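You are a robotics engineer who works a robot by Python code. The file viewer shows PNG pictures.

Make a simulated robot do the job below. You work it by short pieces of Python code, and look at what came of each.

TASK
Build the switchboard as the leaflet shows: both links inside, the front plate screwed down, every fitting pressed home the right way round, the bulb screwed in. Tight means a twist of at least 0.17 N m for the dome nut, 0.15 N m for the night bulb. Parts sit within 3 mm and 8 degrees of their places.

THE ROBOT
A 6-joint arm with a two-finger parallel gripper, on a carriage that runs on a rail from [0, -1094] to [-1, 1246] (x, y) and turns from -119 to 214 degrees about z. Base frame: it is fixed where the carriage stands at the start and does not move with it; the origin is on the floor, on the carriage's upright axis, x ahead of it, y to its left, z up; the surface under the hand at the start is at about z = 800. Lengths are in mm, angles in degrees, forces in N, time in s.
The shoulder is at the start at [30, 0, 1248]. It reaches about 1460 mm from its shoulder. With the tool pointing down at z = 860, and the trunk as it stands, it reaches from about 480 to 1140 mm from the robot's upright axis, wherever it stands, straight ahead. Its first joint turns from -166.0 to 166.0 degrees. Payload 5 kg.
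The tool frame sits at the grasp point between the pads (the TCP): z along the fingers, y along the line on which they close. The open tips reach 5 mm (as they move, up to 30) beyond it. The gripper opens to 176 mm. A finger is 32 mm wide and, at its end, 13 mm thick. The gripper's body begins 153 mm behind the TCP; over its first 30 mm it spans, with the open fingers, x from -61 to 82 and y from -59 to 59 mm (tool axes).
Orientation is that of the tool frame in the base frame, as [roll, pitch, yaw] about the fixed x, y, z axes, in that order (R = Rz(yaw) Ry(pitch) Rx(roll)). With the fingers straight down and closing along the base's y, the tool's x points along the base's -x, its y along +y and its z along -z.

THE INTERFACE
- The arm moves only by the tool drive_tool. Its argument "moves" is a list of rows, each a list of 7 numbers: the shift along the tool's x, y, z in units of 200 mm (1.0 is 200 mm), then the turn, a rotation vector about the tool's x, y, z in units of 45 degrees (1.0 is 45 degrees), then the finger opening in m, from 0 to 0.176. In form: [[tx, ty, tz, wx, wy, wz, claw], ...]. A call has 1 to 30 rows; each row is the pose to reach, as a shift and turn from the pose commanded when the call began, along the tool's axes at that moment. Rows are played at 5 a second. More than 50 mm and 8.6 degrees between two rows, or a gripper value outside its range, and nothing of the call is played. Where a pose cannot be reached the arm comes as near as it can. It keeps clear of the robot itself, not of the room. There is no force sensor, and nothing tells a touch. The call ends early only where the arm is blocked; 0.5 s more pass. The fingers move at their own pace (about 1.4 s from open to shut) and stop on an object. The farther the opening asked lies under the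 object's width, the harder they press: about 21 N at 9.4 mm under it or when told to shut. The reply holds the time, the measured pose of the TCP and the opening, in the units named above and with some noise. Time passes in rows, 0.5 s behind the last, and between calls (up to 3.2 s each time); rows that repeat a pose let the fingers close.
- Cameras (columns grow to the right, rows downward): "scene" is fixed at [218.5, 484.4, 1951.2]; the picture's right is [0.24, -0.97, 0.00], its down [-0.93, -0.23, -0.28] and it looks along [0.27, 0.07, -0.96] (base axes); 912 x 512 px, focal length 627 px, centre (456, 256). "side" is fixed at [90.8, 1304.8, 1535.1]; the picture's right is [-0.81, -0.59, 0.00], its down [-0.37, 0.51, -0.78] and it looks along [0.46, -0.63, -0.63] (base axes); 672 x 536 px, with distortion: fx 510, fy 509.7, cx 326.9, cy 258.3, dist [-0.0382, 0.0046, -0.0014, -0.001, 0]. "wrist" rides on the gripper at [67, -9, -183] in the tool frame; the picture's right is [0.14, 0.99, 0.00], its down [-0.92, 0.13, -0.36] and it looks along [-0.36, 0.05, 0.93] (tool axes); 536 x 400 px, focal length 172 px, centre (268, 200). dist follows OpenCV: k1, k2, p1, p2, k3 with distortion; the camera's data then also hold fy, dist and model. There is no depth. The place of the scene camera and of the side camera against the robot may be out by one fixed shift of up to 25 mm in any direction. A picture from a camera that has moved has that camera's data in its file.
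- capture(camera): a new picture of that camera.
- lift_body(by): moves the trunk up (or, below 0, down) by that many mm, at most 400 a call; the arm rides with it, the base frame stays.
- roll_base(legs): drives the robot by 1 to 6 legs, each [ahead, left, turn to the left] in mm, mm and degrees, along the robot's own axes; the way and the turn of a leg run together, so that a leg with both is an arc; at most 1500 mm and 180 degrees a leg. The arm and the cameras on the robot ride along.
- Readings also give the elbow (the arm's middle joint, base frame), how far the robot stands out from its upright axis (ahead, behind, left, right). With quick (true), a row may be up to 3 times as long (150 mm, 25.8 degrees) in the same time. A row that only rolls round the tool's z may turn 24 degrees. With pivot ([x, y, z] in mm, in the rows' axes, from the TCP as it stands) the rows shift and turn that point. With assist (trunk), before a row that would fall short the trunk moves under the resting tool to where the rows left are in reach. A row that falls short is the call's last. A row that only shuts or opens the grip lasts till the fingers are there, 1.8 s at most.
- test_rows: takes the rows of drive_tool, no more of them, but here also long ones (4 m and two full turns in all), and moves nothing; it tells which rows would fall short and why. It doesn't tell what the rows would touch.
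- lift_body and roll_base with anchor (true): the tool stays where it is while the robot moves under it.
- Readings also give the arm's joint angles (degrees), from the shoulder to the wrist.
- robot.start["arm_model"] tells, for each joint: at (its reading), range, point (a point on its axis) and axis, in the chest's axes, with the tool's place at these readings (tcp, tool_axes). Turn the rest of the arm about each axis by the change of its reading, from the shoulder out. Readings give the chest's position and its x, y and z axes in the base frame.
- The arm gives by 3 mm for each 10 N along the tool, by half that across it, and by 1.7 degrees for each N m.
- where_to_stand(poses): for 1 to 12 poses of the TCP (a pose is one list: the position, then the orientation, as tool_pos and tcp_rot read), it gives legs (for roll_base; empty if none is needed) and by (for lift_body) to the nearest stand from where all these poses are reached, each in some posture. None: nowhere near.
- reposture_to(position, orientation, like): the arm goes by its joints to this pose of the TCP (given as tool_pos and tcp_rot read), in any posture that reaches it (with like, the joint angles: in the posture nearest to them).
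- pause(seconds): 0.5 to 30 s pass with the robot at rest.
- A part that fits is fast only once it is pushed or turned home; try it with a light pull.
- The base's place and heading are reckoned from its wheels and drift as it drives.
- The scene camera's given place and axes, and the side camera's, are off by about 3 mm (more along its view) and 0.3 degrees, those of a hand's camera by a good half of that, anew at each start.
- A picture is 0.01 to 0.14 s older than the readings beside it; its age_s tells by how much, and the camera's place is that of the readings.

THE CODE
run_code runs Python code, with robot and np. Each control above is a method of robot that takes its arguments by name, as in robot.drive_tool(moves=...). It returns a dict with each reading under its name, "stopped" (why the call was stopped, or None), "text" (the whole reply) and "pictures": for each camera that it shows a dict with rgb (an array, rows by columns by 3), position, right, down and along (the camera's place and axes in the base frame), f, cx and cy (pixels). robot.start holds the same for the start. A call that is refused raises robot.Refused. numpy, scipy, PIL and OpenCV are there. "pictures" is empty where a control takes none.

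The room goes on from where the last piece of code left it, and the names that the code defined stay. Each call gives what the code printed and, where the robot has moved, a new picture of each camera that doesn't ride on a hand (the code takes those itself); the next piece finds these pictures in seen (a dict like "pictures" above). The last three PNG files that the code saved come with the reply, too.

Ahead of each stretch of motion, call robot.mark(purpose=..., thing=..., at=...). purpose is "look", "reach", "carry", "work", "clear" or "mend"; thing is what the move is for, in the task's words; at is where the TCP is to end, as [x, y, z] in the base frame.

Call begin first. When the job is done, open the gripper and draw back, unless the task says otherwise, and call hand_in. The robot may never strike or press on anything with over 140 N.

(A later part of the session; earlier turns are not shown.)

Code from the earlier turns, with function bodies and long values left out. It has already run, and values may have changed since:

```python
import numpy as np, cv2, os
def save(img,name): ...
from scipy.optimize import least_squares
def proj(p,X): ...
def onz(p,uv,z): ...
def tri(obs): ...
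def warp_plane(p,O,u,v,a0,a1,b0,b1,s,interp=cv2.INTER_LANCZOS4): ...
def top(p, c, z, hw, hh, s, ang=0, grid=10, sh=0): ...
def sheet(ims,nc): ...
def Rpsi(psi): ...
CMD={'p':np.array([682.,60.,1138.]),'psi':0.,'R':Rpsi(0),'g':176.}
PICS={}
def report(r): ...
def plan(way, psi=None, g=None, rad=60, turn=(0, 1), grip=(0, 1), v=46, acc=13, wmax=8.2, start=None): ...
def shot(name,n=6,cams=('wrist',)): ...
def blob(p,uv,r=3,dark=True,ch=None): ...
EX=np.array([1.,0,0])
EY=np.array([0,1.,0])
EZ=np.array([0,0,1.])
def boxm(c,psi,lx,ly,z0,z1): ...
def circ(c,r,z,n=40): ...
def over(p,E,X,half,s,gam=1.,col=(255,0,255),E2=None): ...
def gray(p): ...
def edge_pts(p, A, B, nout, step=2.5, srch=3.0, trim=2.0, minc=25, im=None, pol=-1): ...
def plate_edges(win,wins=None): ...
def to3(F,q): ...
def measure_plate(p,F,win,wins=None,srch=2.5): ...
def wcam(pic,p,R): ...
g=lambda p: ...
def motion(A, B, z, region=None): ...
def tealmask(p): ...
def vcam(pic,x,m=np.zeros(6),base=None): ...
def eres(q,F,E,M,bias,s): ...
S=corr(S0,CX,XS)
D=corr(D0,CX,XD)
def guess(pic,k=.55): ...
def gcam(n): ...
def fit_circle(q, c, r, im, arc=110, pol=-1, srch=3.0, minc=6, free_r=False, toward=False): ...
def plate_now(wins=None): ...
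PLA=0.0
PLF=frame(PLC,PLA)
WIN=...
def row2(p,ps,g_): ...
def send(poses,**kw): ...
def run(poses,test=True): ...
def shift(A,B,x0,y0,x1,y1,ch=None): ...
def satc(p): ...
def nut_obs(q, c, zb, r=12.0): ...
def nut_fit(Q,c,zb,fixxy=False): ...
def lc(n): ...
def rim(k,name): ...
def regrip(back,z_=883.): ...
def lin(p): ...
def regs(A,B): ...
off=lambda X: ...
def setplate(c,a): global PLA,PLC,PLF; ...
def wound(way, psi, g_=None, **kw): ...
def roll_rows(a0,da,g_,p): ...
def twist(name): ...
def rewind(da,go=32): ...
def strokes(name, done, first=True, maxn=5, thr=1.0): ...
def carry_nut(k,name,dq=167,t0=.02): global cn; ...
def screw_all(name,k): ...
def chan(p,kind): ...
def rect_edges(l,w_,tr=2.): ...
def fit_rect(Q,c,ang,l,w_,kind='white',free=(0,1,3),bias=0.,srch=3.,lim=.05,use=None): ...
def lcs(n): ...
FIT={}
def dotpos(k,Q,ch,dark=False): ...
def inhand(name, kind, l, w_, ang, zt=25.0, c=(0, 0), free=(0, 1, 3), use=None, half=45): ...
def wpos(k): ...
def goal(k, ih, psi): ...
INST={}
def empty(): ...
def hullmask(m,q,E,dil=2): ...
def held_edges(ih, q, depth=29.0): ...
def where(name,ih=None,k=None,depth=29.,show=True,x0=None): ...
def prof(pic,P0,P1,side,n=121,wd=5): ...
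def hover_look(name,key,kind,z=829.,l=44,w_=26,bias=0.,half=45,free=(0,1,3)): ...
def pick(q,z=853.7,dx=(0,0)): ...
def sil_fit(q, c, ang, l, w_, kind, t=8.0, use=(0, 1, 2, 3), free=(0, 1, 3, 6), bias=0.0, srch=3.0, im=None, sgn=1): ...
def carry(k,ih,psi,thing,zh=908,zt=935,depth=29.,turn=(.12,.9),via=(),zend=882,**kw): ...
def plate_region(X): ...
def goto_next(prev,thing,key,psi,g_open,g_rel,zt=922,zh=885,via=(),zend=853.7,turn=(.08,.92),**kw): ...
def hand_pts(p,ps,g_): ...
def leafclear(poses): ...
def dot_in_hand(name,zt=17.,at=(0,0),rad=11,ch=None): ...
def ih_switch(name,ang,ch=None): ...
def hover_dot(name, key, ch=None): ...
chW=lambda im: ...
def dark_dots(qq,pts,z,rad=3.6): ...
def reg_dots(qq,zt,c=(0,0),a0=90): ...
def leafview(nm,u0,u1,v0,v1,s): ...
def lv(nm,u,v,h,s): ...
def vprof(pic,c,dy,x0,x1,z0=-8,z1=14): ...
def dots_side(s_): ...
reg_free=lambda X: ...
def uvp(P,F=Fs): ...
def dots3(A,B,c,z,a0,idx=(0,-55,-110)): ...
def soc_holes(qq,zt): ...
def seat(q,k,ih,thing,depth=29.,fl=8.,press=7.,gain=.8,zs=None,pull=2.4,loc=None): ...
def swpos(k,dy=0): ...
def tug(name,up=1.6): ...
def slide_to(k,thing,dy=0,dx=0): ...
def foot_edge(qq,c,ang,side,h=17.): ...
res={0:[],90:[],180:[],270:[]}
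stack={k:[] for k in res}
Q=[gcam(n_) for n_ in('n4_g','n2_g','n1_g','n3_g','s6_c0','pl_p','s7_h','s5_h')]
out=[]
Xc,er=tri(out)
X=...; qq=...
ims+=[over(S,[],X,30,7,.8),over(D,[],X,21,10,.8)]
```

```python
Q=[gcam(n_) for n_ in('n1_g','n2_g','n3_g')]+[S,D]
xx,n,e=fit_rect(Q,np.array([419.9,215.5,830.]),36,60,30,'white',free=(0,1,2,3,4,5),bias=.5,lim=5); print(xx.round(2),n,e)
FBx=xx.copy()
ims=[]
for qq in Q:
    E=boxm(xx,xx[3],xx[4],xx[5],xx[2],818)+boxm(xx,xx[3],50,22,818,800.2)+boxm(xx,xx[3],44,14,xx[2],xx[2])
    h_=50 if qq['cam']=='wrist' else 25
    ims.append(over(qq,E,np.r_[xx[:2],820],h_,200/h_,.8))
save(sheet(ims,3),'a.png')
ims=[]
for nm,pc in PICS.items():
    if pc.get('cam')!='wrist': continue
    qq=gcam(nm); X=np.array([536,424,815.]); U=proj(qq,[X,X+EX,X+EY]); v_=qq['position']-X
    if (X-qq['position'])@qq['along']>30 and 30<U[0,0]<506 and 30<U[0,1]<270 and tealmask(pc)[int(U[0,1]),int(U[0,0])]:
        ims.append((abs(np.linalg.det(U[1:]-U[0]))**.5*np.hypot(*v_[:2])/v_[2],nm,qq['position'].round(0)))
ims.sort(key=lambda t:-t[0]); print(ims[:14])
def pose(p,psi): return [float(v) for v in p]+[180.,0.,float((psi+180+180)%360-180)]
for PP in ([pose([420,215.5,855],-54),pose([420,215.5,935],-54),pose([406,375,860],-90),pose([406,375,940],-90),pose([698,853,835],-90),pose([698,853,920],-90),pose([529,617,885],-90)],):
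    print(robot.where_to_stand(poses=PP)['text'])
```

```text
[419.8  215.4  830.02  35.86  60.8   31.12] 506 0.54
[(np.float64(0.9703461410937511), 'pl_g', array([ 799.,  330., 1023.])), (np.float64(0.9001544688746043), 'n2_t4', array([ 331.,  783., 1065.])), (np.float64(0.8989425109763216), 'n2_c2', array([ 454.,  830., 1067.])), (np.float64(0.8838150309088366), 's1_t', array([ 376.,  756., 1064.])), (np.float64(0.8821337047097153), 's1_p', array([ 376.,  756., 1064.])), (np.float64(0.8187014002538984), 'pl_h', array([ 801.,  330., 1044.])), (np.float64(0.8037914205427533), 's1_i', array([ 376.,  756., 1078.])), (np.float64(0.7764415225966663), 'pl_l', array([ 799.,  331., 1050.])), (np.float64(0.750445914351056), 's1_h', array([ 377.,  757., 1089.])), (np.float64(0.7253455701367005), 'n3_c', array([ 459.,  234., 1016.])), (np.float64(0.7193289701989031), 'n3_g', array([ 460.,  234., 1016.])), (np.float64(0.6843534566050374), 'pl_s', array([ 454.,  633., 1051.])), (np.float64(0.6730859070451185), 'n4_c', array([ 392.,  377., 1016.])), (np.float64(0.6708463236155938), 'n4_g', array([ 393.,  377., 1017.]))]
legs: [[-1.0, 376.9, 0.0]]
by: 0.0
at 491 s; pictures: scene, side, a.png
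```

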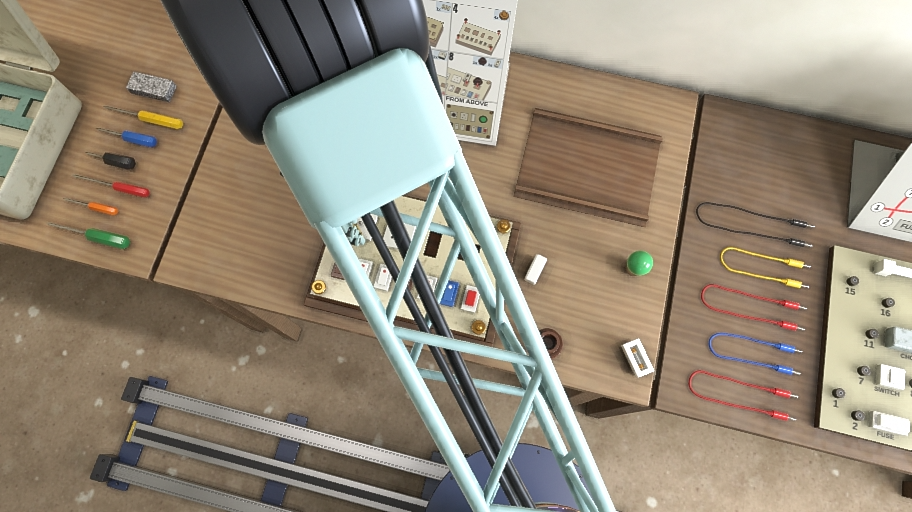

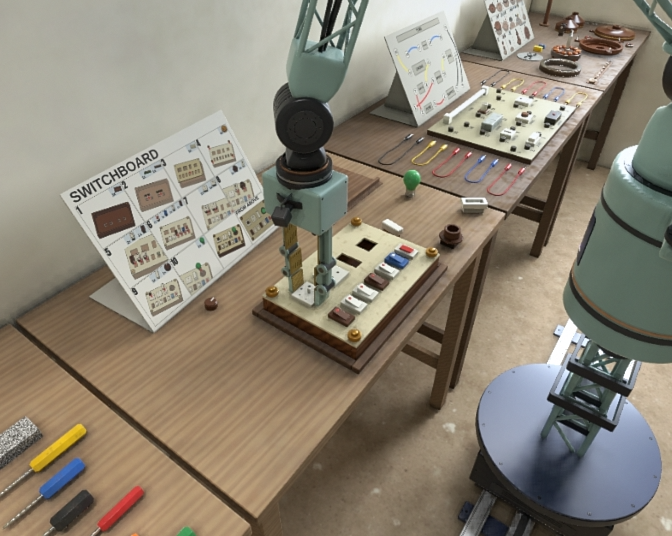

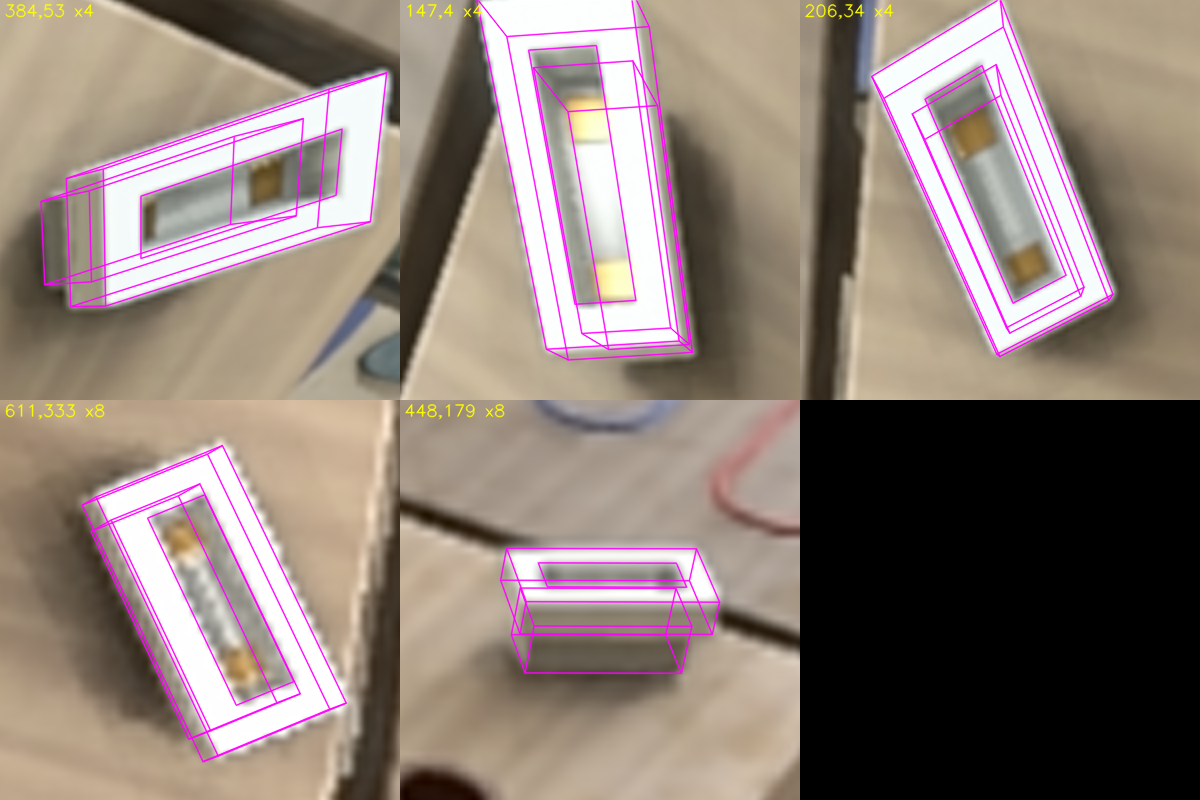

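```python
def reach_ok(rad,z_,azd=35):
    P=np.array([-3+rad*np.cos(np.radians(azd)),283.5+rad*np.sin(np.radians(azd)),z_])
    t=robot.test_rows(moves=[row2(P,-90,60)]); return not t.get('would fall short')
for z_ in(835,855,885,935):
    print(z_,'inner',[rad for rad in(450,460,470,480,490,500) if reach_ok(rad,z_)],'outer',[rad for rad in(1100,1110,1120,1130,1140,1150) if reach_ok(rad,z_)])
ims=[]
for nm in('pl_g','s1_p','n3_g','n4_g','pl_s','n2_t4'):
    qq=gcam(nm); X=np.array([536,424,815.]); U=proj(qq,[X,X+EX,X+EY,X+EZ]); h_=int(np.linalg.norm(U[1:]-U[0],axis=1).max()*36)
    im=over(qq,[],X,h_,200/h_,.8); ims.append(cv2.resize(im,(400,400)))
save(sheet(ims,3),'a.png')
```

```text
835 inner [460, 470, 480, 490, 500] outer [1100, 1110, 1120, 1130, 1140, 1150]
855 inner [470, 480, 490, 500] outer [1100, 1110, 1120, 1130, 1140, 1150]
885 inner [470, 480, 490, 500] outer [1100, 1110, 1120, 1130, 1140, 1150]
935 inner [470, 480, 490, 500] outer [1100, 1110, 1120, 1130, 1140, 1150]
at 491 s; pictures: scene, side, a.png
```

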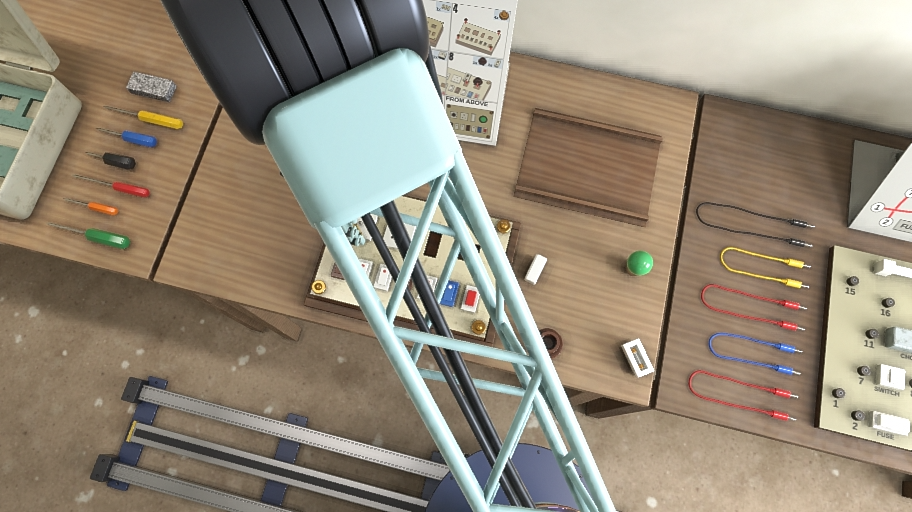

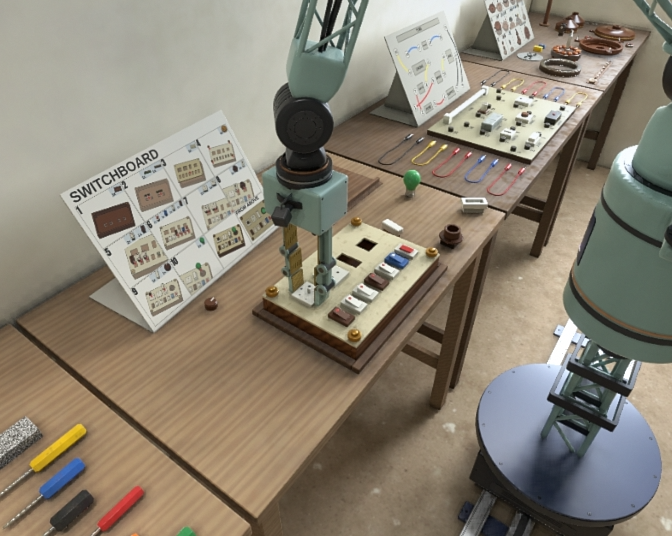

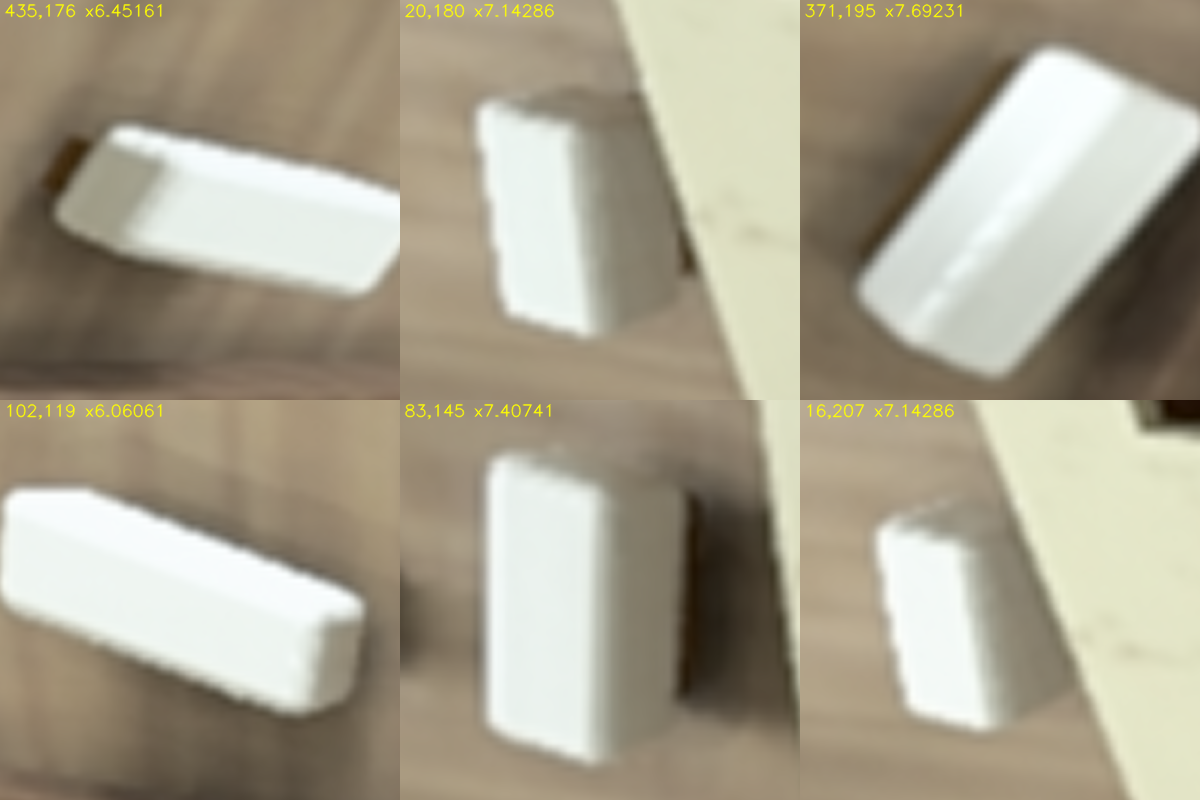

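```python
p=CMD['p'].copy()
robot.mark(purpose='clear',thing='regulator',at=[529,755,925])
r=send([(np.r_[p[:2],882.3],-90,0),(np.r_[p[:2],882.3],-90,60)])
r=run(plan([[p[0],p[1],925]]))
robot.mark(purpose='reach',thing='fuse base',at=[420,215.5,851.5])
b0=np.array(r['robot x, y, heading']); t0=np.array(r['tool_pos'])
r=robot.roll_base(legs=[[0,-308,0]]); print(r['text'])
CMD['p']=CMD['p']+[.4,-308,0]; BASEY=-25.
report(r)
w=shot('afterroll2',5); qq=gcam('afterroll2')
q=where('afterroll2')
save(g(PICS['afterroll2'])['rgb'] if isinstance(g(PICS['afterroll2']),dict) else g(PICS['afterroll2']),'b.png')
```

```text
t=491.6 cmd [529.2 755.  882.3] -90.0 err [0.8 0.7 0. ] [-0.2  0.  -0.2] gap 60.0 q7 133.9 
t=492.9 cmd [529.2 755.  925. ] -90.0 err [ 0.4 -0.4 -1.1] [-0.2  0.  -0.2] gap 60.0 q7 133.8 
clock: 495.1
tool_pos: [528.7, 442.5, 924.8]
tcp_rot: [-180.0, 0.2, 90.1]
finger_gap: 60.0
joint angles: [-43.5, 44.0, 0.0, 115.9, -0.1, 20.1, 133.7]
elbow: [379.0, 305.7, 1683.1]
trunk travel left (down, up): [-215.0, 135.0]
robot x, y, heading: [-1.1, -30.5, 0.2]
stands out: [599.0, 247.0, 1507.0, 1294.0]
chest position: [-1.0, -29.7, 1248.3]
chest axes: [[1.0, 0.0016, 0.0], [-0.0016, 1.0, 0.0], [0.0, 0.0, 1.0]]
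t=495.1 cmd [529.6 447.  925. ] -90.0 err [-0.9 -4.5 -0.2] [-0.2 -0.   0.1] gap 60.0 q7 133.7 
located [-2.06 -6.29 -0.27 -0.1   0.07  0.06] 115 0.22
   true tcp [527.54 440.71 924.73] twist 0.06
at 495 s; pictures: scene, side, a.png, b.png
```

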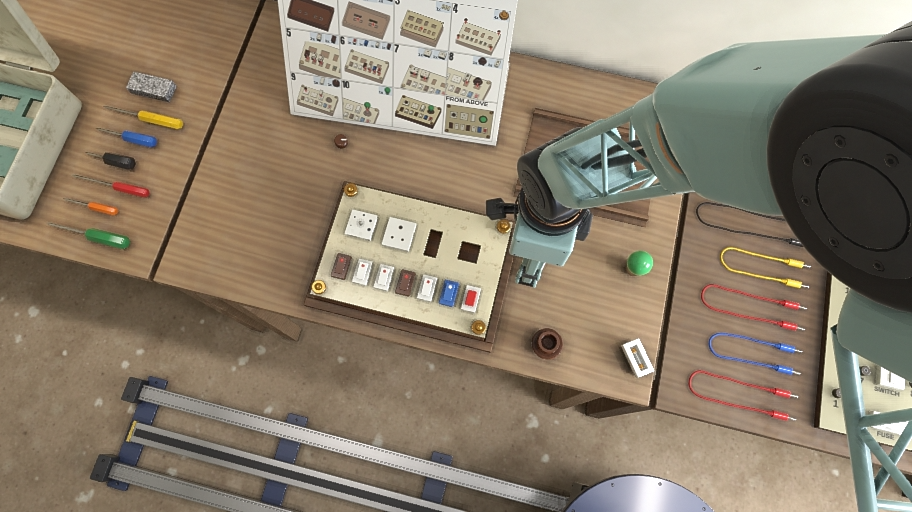

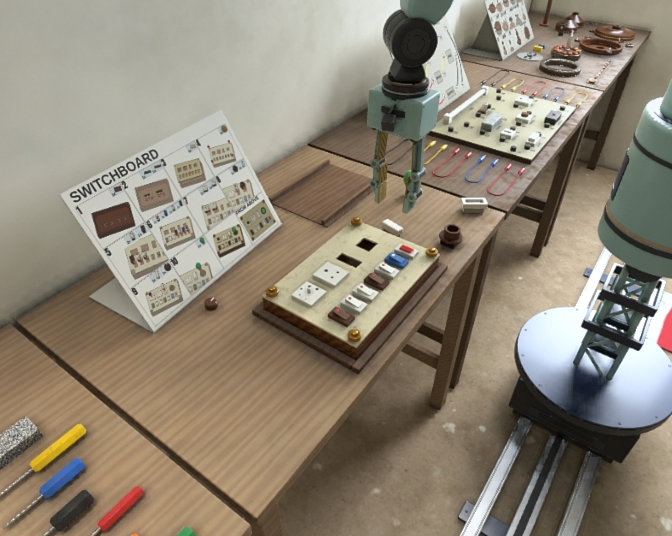

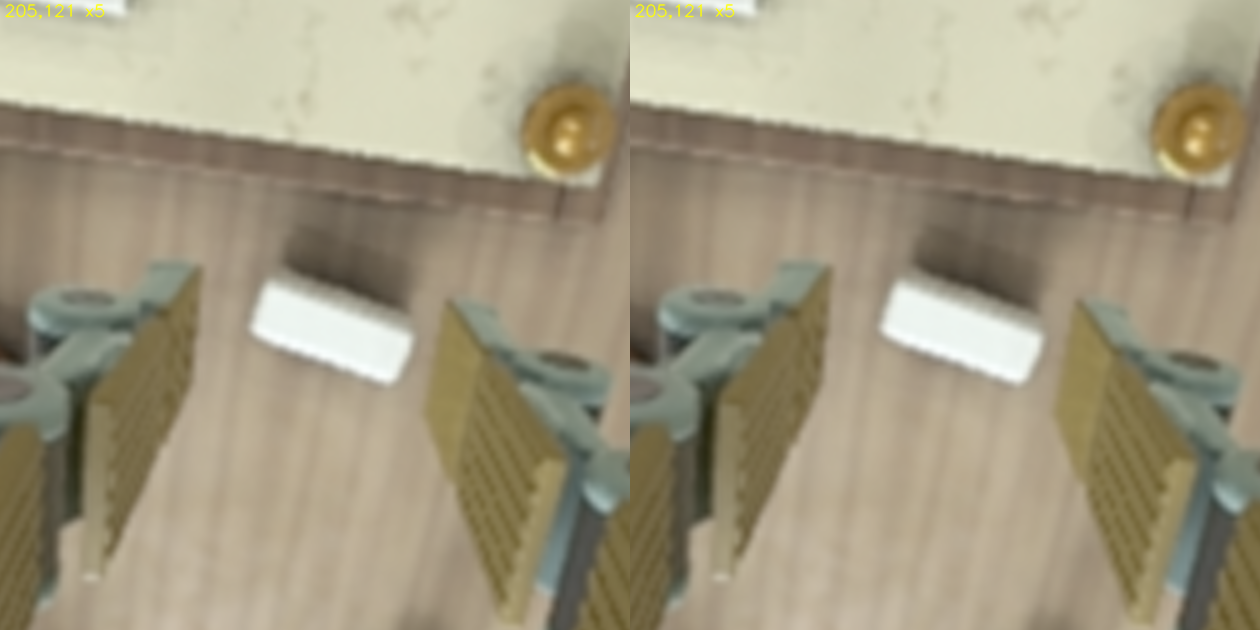

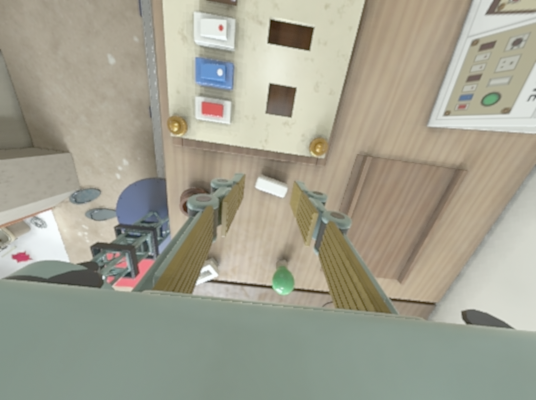

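```python
print(plate_now(['fus','hol']))
setplate((494.3,645.8),-.07)
CMD['p']=np.array([528.2,442.4,925.]); BASEY=-30.; report(r); OFF=np.array([-.3,-.6,-.4])
PICS['afterroll2']['cmd']=dict(CMD)
LM={}  # name -> [u,v,z,kind,radius]
for i,k_ in enumerate(('s1','s2','s3','s4','s5','s6')): LM[k_]=[-120+40*i,-41.1,865.,'white' if k_=='s6' else 'red',3.3 if k_ in('s1','s4','s6') else 2.3]
for j,(du,dv,rr) in enumerate(((0,12.3,3.4),(-9.7,-10,2.4),(9.7,-10,2.4))): LM['h%d'%j]=[-36+du,35+dv,857.3,'dark',rr]
for j,an in enumerate((110,55,0,-55,-110)): LM['r%d'%j]=[-108.1-18.5*np.sin(np.radians(an)),35+18.5*np.cos(np.radians(an)),857.4,'dark',1.2+.35*j]
def lm3(v): return to3(PLF,[v[:2]])[0]+[0,0,v[2]-849.2]
def lm_obs(q,mask,skip=()):
    O={}
    for k,v in LM.items():
        if k in skip: continue
        X=lm3(v)
        if (X-q['position'])@q['along']<30: continue
        U=proj(q,[X,X+EX,X+EY]); u=U[0]; sc_=np.linalg.norm(U[1:]-u,axis=1).max()
        if not(14<u[0]<522 and 14<u[1]<386) or not mask[int(u[1]),int(u[0])] or sc_>2.2 or abs(np.linalg.det(U[1:]-u))**.5<.45: continue
        b=blob(q,u,r=v[4]*sc_+1.6,dark=v[3]=='dark',ch={'dark':None,'red':[1,-1,0],'white':[1,0,0]}[v[3]])
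        if np.isfinite(b).all() and np.linalg.norm(b-u)<3: O[k]=b
    return O
def scene_mask(w,q,ih=None,depth=29.):
    m=tealmask(w)
    if ih is not None: m=hullmask(m,q,held_edges(ih,q,depth),3)
    mp=m.copy()
    for kk,(l,w_,h) in INST.items(): m=hullmask(m,q,boxm(wpos(kk),0,l,w_,849.2,849.2+h),3)
    for su in(1,-1):
        for sv in(1,-1): m=hullmask(m,q,boxm(to3(PLF,[[146*su,96*sv]])[0],0,24,24,849.2,866),1)
    return m,mp
B=[]
for nm in('afterroll2','s7_c0','s6_c0','s5_c0','s4_c0','s2_c0','s1_c0','soc_t3','reg_t5'):
    w=PICS[nm]; x0=guess(w); x0[:2]+=[.2,-.5]; qq=vcam(w,x0); m,mp=scene_mask(w,qq); w['mask']=m; gray(w)
    for it in range(2):
        qq=vcam(w,x0); O=lm_obs(qq,mp); M=measure_plate(qq,PLF,WIN,['fus','hol'],srch=3 if it==0 else 1.8); EP=plate_edges(WIN,['fus','hol']); xp=guess(w)
        x0=least_squares(lambda y:np.r_[eres(vcam(w,y),PLF,EP,M,.38,.5),((proj(vcam(w,y),[lm3(LM[k]) for k in O])-np.array(list(O.values())))/.3).ravel(),(y-xp)/[2,2,1.5,.15,.15,.4]],x0,loss='cauchy').x
    B.append([w,x0,xp,O,M]); print(nm,x0.round(2),list(O),sum(len(m_[1]) for m_ in M))
keys=list(LM); L0=np.array([LM[k][:3] for k in keys]); W0=np.array([WIN['fus'],WIN['hol']],float)
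def unpack(y): return y[:6*len(B)].reshape(-1,6),y[6*len(B):-8].reshape(-1,3),y[-8:].reshape(2,4)
def fb(y):
    Xs,L,Wn=unpack(y); EP=plate_edges({'fus':Wn[0],'hol':Wn[1]},['fus','hol']); o=[((L-L0)/[.4,.4,.5]).ravel(),((Wn-W0)/.6).ravel()]
    for (w,_,xp,O,M),x_ in zip(B,Xs):
        qq=vcam(w,x_); o+=[eres(qq,PLF,EP,M,.38,.5),((proj(qq,[lm3(L[keys.index(k)]) for k in O])-np.array(list(O.values())))/.15).ravel(),(x_-xp)/[2,2,1,.15,.15,.4]]
    return np.concatenate(o)
s=least_squares(fb,np.r_[np.concatenate([b[1] for b in B]),L0.ravel(),W0.ravel()],loss='cauchy'); Xs,L,Wn=unpack(s.x)
print(Xs.round(2)); print({k:(L[i]-L0[i]).round(2).tolist() for i,k in enumerate(keys)}); print(Wn.round(2),np.median(np.abs(s.fun)))
```

```text
scene [494.33 645.75 849.2   -0.05] 125 0.4
side [493.75 646.73 849.2    0.01] 87 1.03
[array([494.32594916, 645.75285385, 849.2       ,  -0.05429746,   0.        ,   0.        ]), array([493.75025323, 646.72685935, 849.2       ,   0.00636269,   0.        ,   0.        ])]
t=495.1 cmd [528.2 442.4 925. ] -90.0 err [ 0.5  0.1 -0.2] [-0.2 -0.   0.1] gap 60.0 q7 133.7 
afterroll2 [-0.42 -0.7  -0.24 -0.11  0.06  0.12] ['s5'] 116
s7_c0 [-0.41 -0.78 -1.41  0.1  -0.01 -0.23] ['s3', 's4', 's5', 'h0', 'h1', 'h2'] 131
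s6_c0 [-0.03 -1.63 -1.24  0.29 -0.27 -0.21] ['s2', 's3', 's4', 's5', 'h0', 'h1', 'h2', 'r3', 'r4'] 118
s5_c0 [ 0.13 -1.93 -0.43  0.1  -0.35 -0.18] ['s1', 's2', 's3', 's4', 's5', 'h0', 'h1', 'h2', 'r0', 'r1', 'r2', 'r3', 'r4'] 103
s4_c0 [-0.99 -1.07 -0.79  0.33 -0.26 -0.22] ['s1', 's2', 's3', 's4', 's5', 'h0', 'h1', 'h2', 'r0', 'r1', 'r2', 'r3', 'r4'] 108
s2_c0 [-0.03 -2.22 -1.59  0.21 -0.17 -0.16] ['s1', 's2', 's3', 's4', 's5', 'r0', 'r1', 'r2', 'r3', 'r4'] 72
s1_c0 [ 0.04 -0.97 -0.18  0.05 -0.08 -0.12] ['s1', 's2', 's3', 's4', 's5', 'r0', 'r1', 'r2', 'r3'] 32
soc_t3 [ 0.66 -2.33 -2.57 -0.05  0.49 -0.1 ] ['s1', 's2', 's3', 'h0', 'h1', 'h2', 'r0', 'r1', 'r2', 'r3', 'r4'] 98
reg_t5 [ 0.09 -0.61 -0.96 -0.01  0.09 -0.06] ['s1', 'h0', 'h1', 'h2', 'r0', 'r1', 'r2', 'r3', 'r4'] 38
[[-0.54 -0.94 -0.36 -0.1   0.05  0.09]
 [-0.53 -0.95 -1.48  0.13 -0.05 -0.26]
 [-0.11 -1.69 -1.16  0.31 -0.27 -0.23]
 [ 0.35 -1.98 -0.    0.17 -0.16 -0.19]
 [-0.87 -1.19 -0.54  0.38 -0.16 -0.23]
 [ 0.12 -2.2  -1.09  0.24 -0.05 -0.2 ]
 [ 0.09 -1.17 -0.18 -0.05 -0.08 -0.22]
 [ 0.47 -2.45 -2.12 -0.04  0.27 -0.18]
 [ 0.14 -1.   -0.96 -0.13  0.1  -0.06]]
{'s1': [0.01, 0.26, 0.32], 's2': [-0.02, -0.17, 0.47], 's3': [0.06, -0.29, 0.3], 's4': [0.1, -0.48, 0.56], 's5': [0.17, -0.3, 0.56], 's6': [-0.0, 0.0, 0.0], 'h0': [-0.04, -0.19, 1.19], 'h1': [-0.01, 0.02, 1.22], 'h2': [-0.07, 0.04, 1.2], 'r0': [0.25, -0.04, 1.01], 'r1': [-0.05, -0.05, 0.85], 'r2': [-0.23, 0.04, 0.94], 'r3': [-0.16, 0.23, 1.12], 'r4': [-0.02, 0.39, 1.01]}
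[[28.08 34.89 24.42 52.45]
 [96.23 34.97 36.32 36.41]] 0.1855866212398436
at 495 s; pictures: none, as the robot has not moved
```

```python
for i,k in enumerate(keys): LM[k][:3]=L[i].tolist()
WIN['fus']=[28.05,34.95,24.4,52.4]; WIN['hol']=[96.15,35.,36.4,36.4]
def where(name,ih=None,k=None,depth=29.,show=True,fl=8.,inset=(6,6),skip=(),tgt=None,new=True):
    w=shot(name,5) if new else PICS[name]
    xp=guess(w); xp[2]=w['read']['tool_pos'][2]-w['cmd']['p'][2]; xp[:2]+=OFF[:2]*.6; x=xp.copy(); gray(w)
    def HE(q): 
        E=boxm(ih,ih[3],ih[4],ih[5],ih[2],ih[2]-fl)+boxm(ih,ih[3],ih[4]-inset[0],ih[5]-inset[1],ih[2]-fl,ih[2]-depth)
        return [q['tp']+(q['tR']@Rpsi(0).T@e.T).T for e in E]
    q=vcam(w,x); m,mp=scene_mask(w,q)
    if ih is not None: m=hullmask(m,q,HE(q),3); mp=hullmask(mp,q,HE(q),5)
    w['mask']=m; EP=plate_edges(WIN,empty())
    for it in range(3):
        q=vcam(w,x); O=lm_obs(q,mp,skip); M=measure_plate(q,PLF,WIN,empty(),srch=4 if it==0 else 1.8); X3=[lm3(LM[k_]) for k_ in O]; UV=np.array(list(O.values()))
        s=least_squares(lambda y:np.r_[eres(vcam(w,y),PLF,EP,M,.38,.5),((proj(vcam(w,y),X3)-UV)/.15).ravel() if O else [],(y-xp)/[2,2,1.5,.15,.15,.4]],x,loss='cauchy'); x=s.x
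    w['x']=x; q=vcam(w,x); q['x']=x
    print('located',x.round(2),len(O),'marks',sum(len(m_[1]) for m_ in M),'edge points',np.median(np.abs(s.fun)).round(2),' true tcp',q['tp'].round(2))
    X=(wpos(k) if tgt is None else np.array(tgt,float)) if k else q['tp']-[0,0,50]
    if ih is not None and k is not None:
        Rw=q['tR']@Rpsi(0).T; cb=q['tp']+Rw@np.array([ih[0],ih[1],ih[2]-depth]); ct=q['tp']+Rw@ih[:3]
        q['err']=X[:2]-cb[:2]; q['eang']=(PLA-(CMD['psi']+x[5]+ih[3])+45)%90-45
        print('   part foot',cb.round(2),'top',ct.round(2),'-> move by',q['err'].round(2),'turn by',round(q['eang'],2))
    if show:
        E=[]
        for kk in empty(): E+=boxm(wpos(kk),PLA,WIN[kk][3],WIN[kk][2],849.2,849.2)
        save(np.hstack([over(q,[],X,63,5,.7),over(q,E,X,63,5,.7,E2=HE(q) if ih is not None else None)]),'a.png')
    return q
FIT['FB']=FBx.copy()
t_=FBx[:2]-[-.3,.2]
robot.mark(purpose='reach',thing='fuse base',at=[round(t_[0],1),round(t_[1],1),851.5])
r=run(plan([[t_[0],t_[1],922],[t_[0],t_[1],885]],psi=-54.1,g=73,rad=50,grip=(.1,.6),turn=(0,.85)))
q,xx=hover_look('fb_h','FB','white',z=830,l=60.4,w_=30.6,bias=0.5,half=52)
def slot_fit(qq,c,ang,free=(0,1,3,4,5),l=44,w_=14):
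    return sil_fit(qq,c,ang,l,w_,'white',t=0.,free=free,sgn=-1,bias=-.4,srch=2.5)
print(slot_fit(q,xx[:3],xx[3]))
```

```text
t=498.3 cmd [420.1 215.2 885. ] -54.1 err [1.  0.2 1.6] [-0.06  0.08 -0.1 ] gap 73.1 q7 86.5 
FB wrist fit [419.7  215.59 830.    35.7   60.4   30.6 ] 53 0.33  rel. to tcp [-0.8   0.58] dpsi -0.14
(array([419.32046756, 215.29388661, 830.        ,  35.79521702,  44.37607074,  14.64795745,  -0.4       ]), [4, 4, 18, 18], np.float64(0.22))
at 498 s; pictures: scene, side, a.png
```

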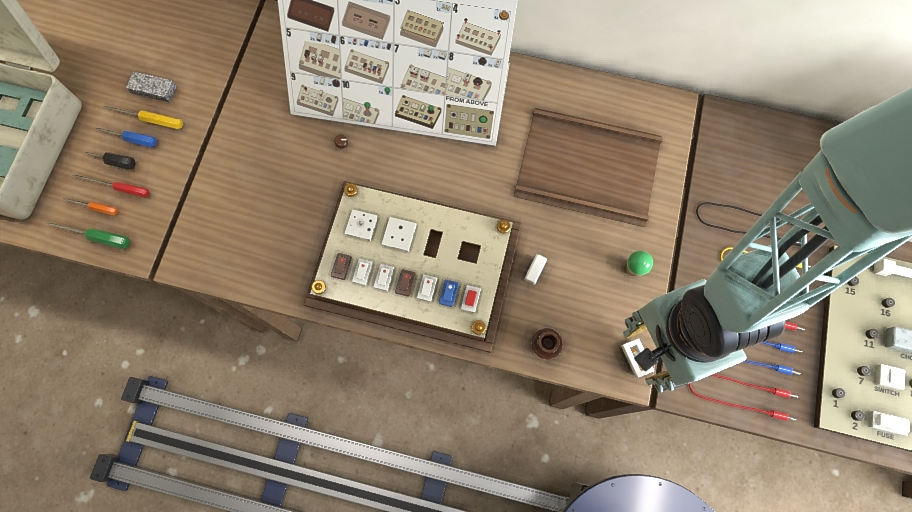

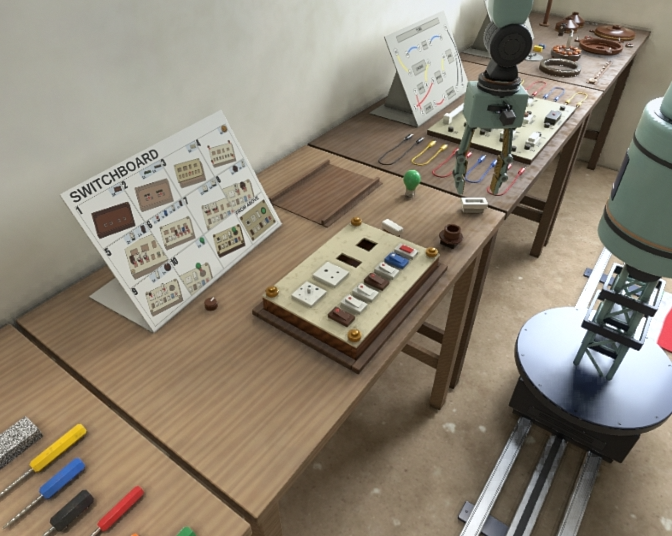

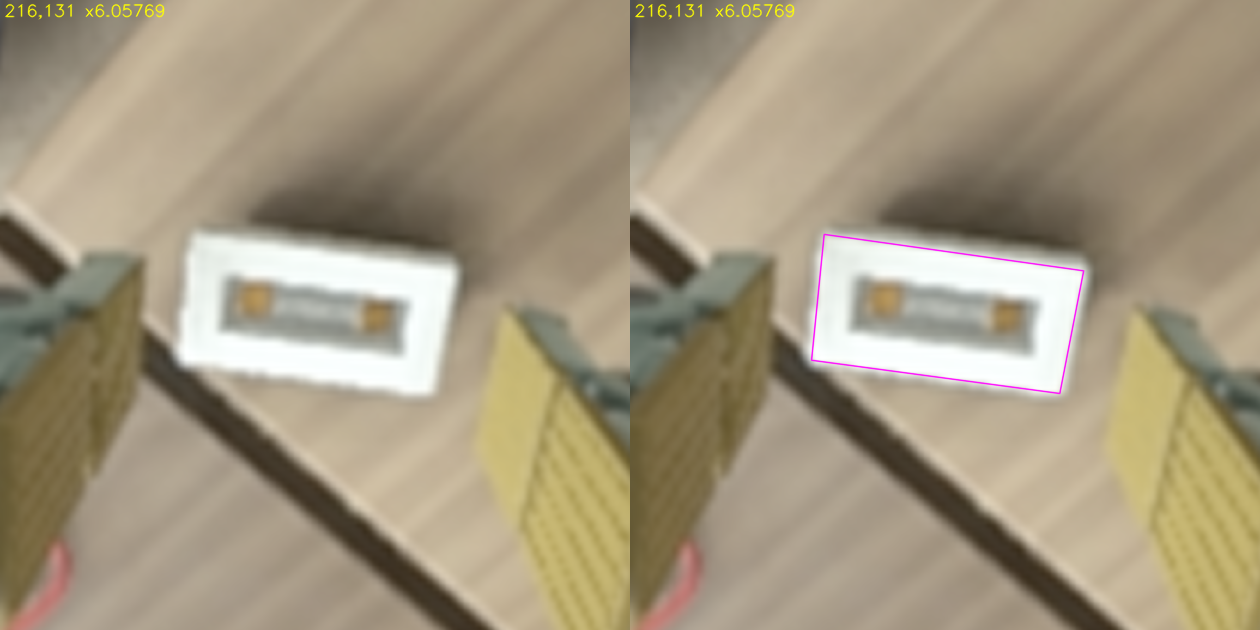

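```python
q['d']=np.array([-1.,.45])
r=pick(q,z=852.)
w=shot('fb_g',6); qq=wcam(w,np.zeros(3),Rpsi(0)); zt=21.7+.4*(w['read']['tool_pos'][2]-w['cmd']['p'][2])
sl=slot_fit(qq,[0,0,-zt],90); print(zt,sl)
sf=sil_fit(qq,[0,0,-zt],90,60,30,'white',t=0.,use=(2,3),free=(0,3,6)); print(sf)
ih=np.array([sl[0][0],0,-zt,90,60,30.])
E=boxm(ih,90,60,30,-zt,-zt-13)+boxm(sl[0],sl[0][3],sl[0][4],sl[0][5],-zt,-zt)
save(np.hstack([over(qq,[],ih[:3],39,8,.9),over(qq,E,ih[:3],39,8,.9)]),'b.png')
def carry(k,ih,psi,thing,zh=908,zt=935,turn=(.12,.9),via=(),zend=882,tgt=None,**kw):
    a=np.radians(psi); c=(wpos(k) if tgt is None else np.array(tgt))[:2]
    tg=c-np.array([np.cos(a)*ih[0]-np.sin(a)*ih[1],np.sin(a)*ih[0]+np.cos(a)*ih[1]])-OFF[:2]; p=CMD['p']
    robot.mark(purpose='carry',thing=thing,at=[round(tg[0],1),round(tg[1],1),zend])
    r=run(plan([[p[0],p[1],zt]]+list(via)+[[tg[0],tg[1],zt],[tg[0],tg[1],zh]],psi=psi,rad=45,turn=turn))
    return where(k+'_h',ih,k,tgt=tgt,**kw)
OFF=np.array([-.4,-.9,-.4])
if abs(r['finger_gap']-60.7)<2 and abs(ih[0])<2.5 and abs(ih[0]-sf[0][0])<1.:
    q=carry('fus',ih,-90,'fuse base',zh=906,zt=936,zend=884,depth=29.8,fl=13,inset=(10,8)); print(slot_fit(wcam(PICS['fus_h'],np.zeros(3),Rpsi(0)),[0,0,-zt],90))
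```

```text
t=499.8 cmd [419.1 215.7 852. ] -54.2 err [1.1 0.7 1.7] [-0.    0.    0.04] gap 73.1 q7 86.7 
t=500.8 cmd [419.1 215.7 852. ] -54.2 err [1.  0.6 1.8] [-0.    0.    0.04] gap 61.7 q7 86.7 
22.41999999999998 (array([  0.62669275,  -0.22173064, -22.42      ,  89.71192737,  43.14132231,  14.859505  ,  -0.4       ]), [4, 4, 19, 20], np.float64(0.25))
(array([  0.53776076,   0.        , -22.42      ,  90.04263074,  60.        ,  30.        ,   0.72826636]), [28, 26], np.float64(0.22))
t=504.2 cmd [529.6 619.2 906. ] -90.0 err [-0.1  1.5 -0.2] [-0.1  0.  -0.1] gap 61.7 q7 142.8 
located [-0.3   0.33 -0.39 -0.05  0.12 -0.07] 12 marks 99 edge points 0.15  true tcp [529.31 619.57 905.61]
   part foot [529.2  618.89 853.39] top [529.26 618.92 883.19] -> move by [ 0.02 -1.19] turn by -0.0
(array([  0.72494352,  -0.06662829, -22.42      ,  89.92813781,  45.12472799,  14.57030978,  -0.4       ]), [4, 4, 20, 21], np.float64(0.23))
at 504 s; pictures: scene, side, b.png, a.png
```

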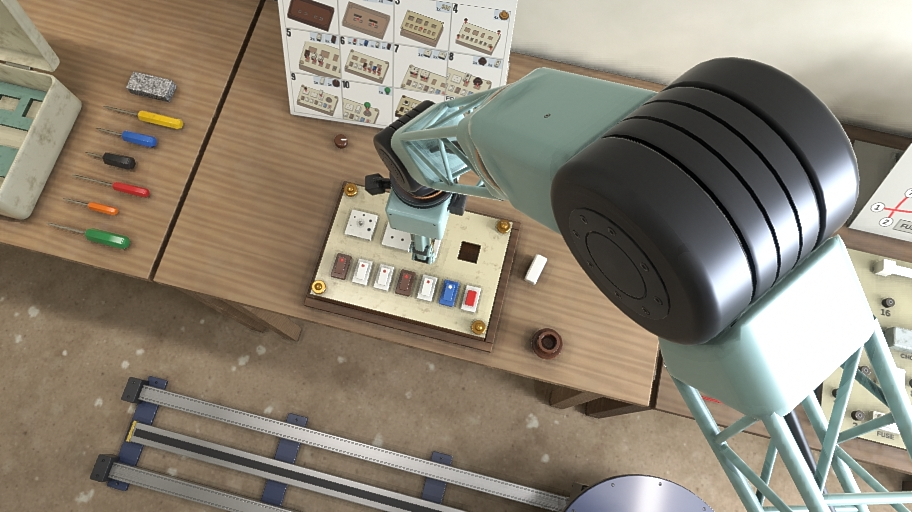

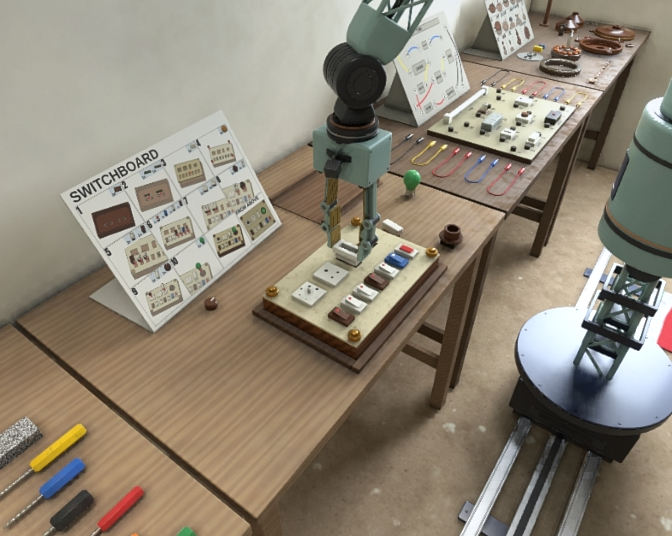

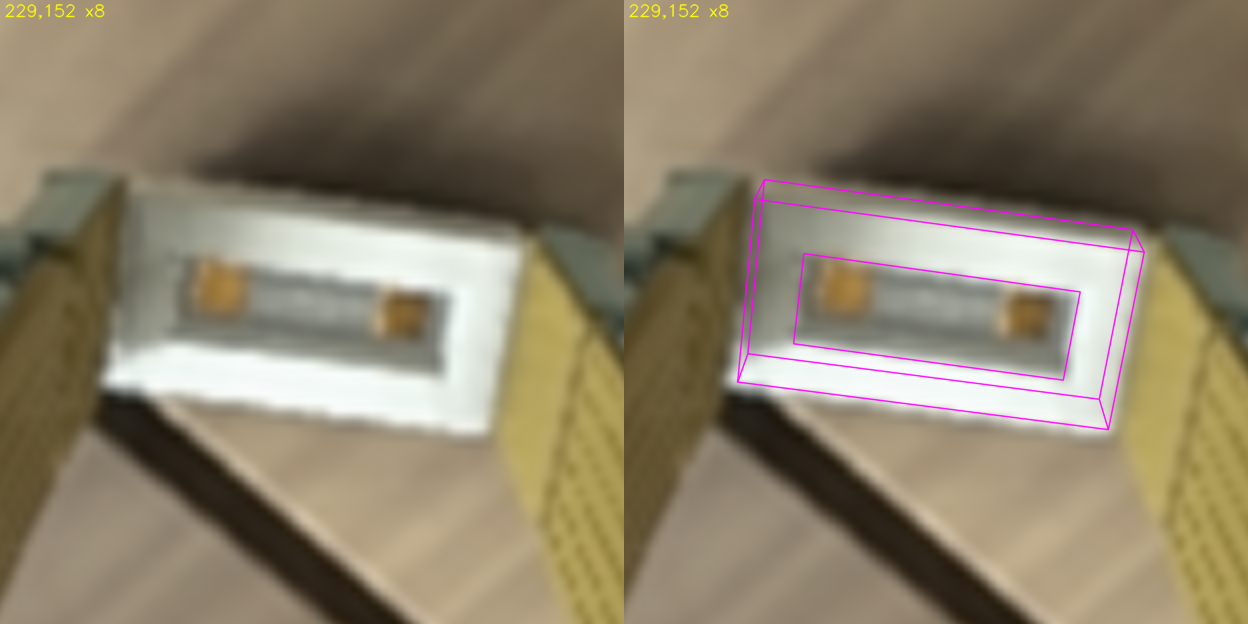

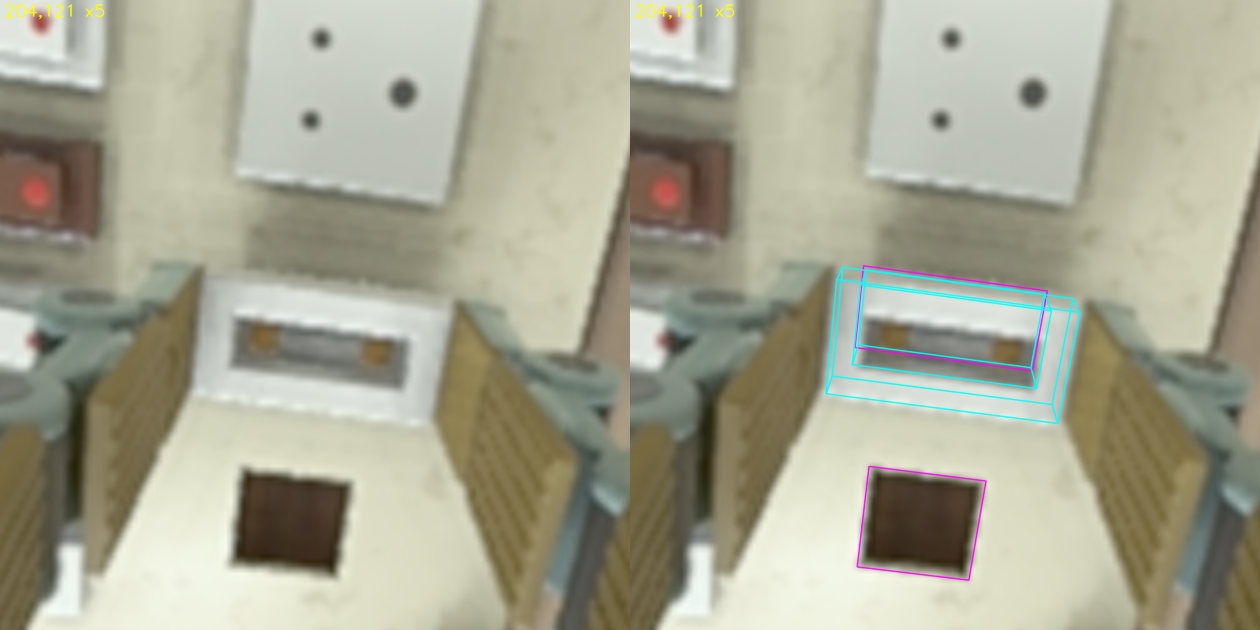

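```python
def seat(q,k,ih,thing,z_seat,depth=29.,press=6.3,gain=.8,pull=1.4,ztop=849.2,entry=6.5,**kw):
    p=CMD['p']+np.r_[gain*q['err'],0]; ps=CMD['psi']+(.7*q['eang'] if abs(q['eang'])>.3 else 0); g_=CMD['g']
    dz=.5*(q['tp'][2]-CMD['p'][2])+.5*OFF[2]; z_in=ztop-ih[2]+depth-dz; z_seat=z_seat-dz
    robot.mark(purpose='work',thing=thing,at=[round(p[0],1),round(p[1],1),round(z_seat,1)])
    z0=p[2]; r=send([(np.r_[p[:2],z_],ps,g_) for z_ in(z0-1,(z0-1+z_in)/2,z_in-entry*.4,z_in-entry,z_in-entry)])
    if r['tool_pos'][2]-CMD['p'][2]>2.6: print('NOT IN'); return None
    zz=CMD['p'][2]; n=max(1,int(round((zz-z_seat)/5)))
    r=send([(np.r_[p[:2],z_],ps,g_) for z_ in list(np.linspace(zz,z_seat-.5,n+1)[1:])+[z_seat-press*.7,z_seat-press,z_seat-press]])
    q1=where(k+'_p',ih,k,depth=depth,**kw); zn=q1['tp'][2]-dz
    if zn>z_seat+2.2 or zn<z_seat-press+3.5: print('NOT AS EXPECTED',zn,z_seat); return q1
    r=send([(np.r_[p[:2],z_],ps,g_) for z_ in(zn-3.3,zn-.8,zn+.6,zn+pull,zn+pull,zn+pull,zn+pull)])
    q2=where(k+'_t',ih,k,depth=depth,**kw); q2['zn']=zn
    print('pull: hand moved',(q2['tp']-q1['tp']).round(2),motion(PICS[k+'_p'],PICS[k+'_t'],853,region=plate_region))
    return q2
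q=seat(q,'fus',ih,'fuse base',884.4,depth=29.8,gain=.85,fl=13,inset=(10,8))
print([slot_fit(wcam(PICS[n_],np.zeros(3),Rpsi(0)),[0,0,-zt],90)[0].round(2) for n_ in('fus_p','fus_t') if n_ in PICS])
```

```text
t=505.3 cmd [529.6 618.2 895.3] -90.0 err [-0.   1.3 -1.2] [-0.2 -0.1 -0.1] gap 61.7 q7 142.9 
t=506.4 cmd [529.6 618.2 878.5] -90.0 err [0.5 1.4 8.2] [-0.1 -0.  -0. ] gap 61.7 q7 142.6 
located [-0.33  0.14  7.05 -0.02  0.13 -0.02] 13 marks 97 edge points 0.19  true tcp [529.3  618.37 885.55]
   part foot [529.18 617.72 833.33] top [529.24 617.73 863.13] -> move by [ 0.04 -0.01] turn by -0.05
t=507.9 cmd [529.6 618.2 887.3] -90.0 err [ 0.5  1.4 -0.6] [-0.1  0.  -0.1] gap 61.7 q7 142.7 
located [-0.34  0.16 -1.76 -0.03  0.13 -0.03] 13 marks 97 edge points 0.16  true tcp [529.29 618.38 885.58]
   part foot [529.17 617.73 833.36] top [529.24 617.74 863.16] -> move by [ 0.04 -0.02] turn by -0.04
pull: hand moved [-0.    0.02  0.03] (array([-0.16, -0.02,  0.19, -0.02, -0.22, -0.05]), 123, np.float64(1.18))
[array([  0.73,  -0.08, -22.42,  89.96,  45.21,  14.59,  -0.4 ]), array([  0.72,  -0.02, -22.42,  89.95,  45.25,  14.57,  -0.4 ])]
at 508 s; pictures: scene, side, a.png
```

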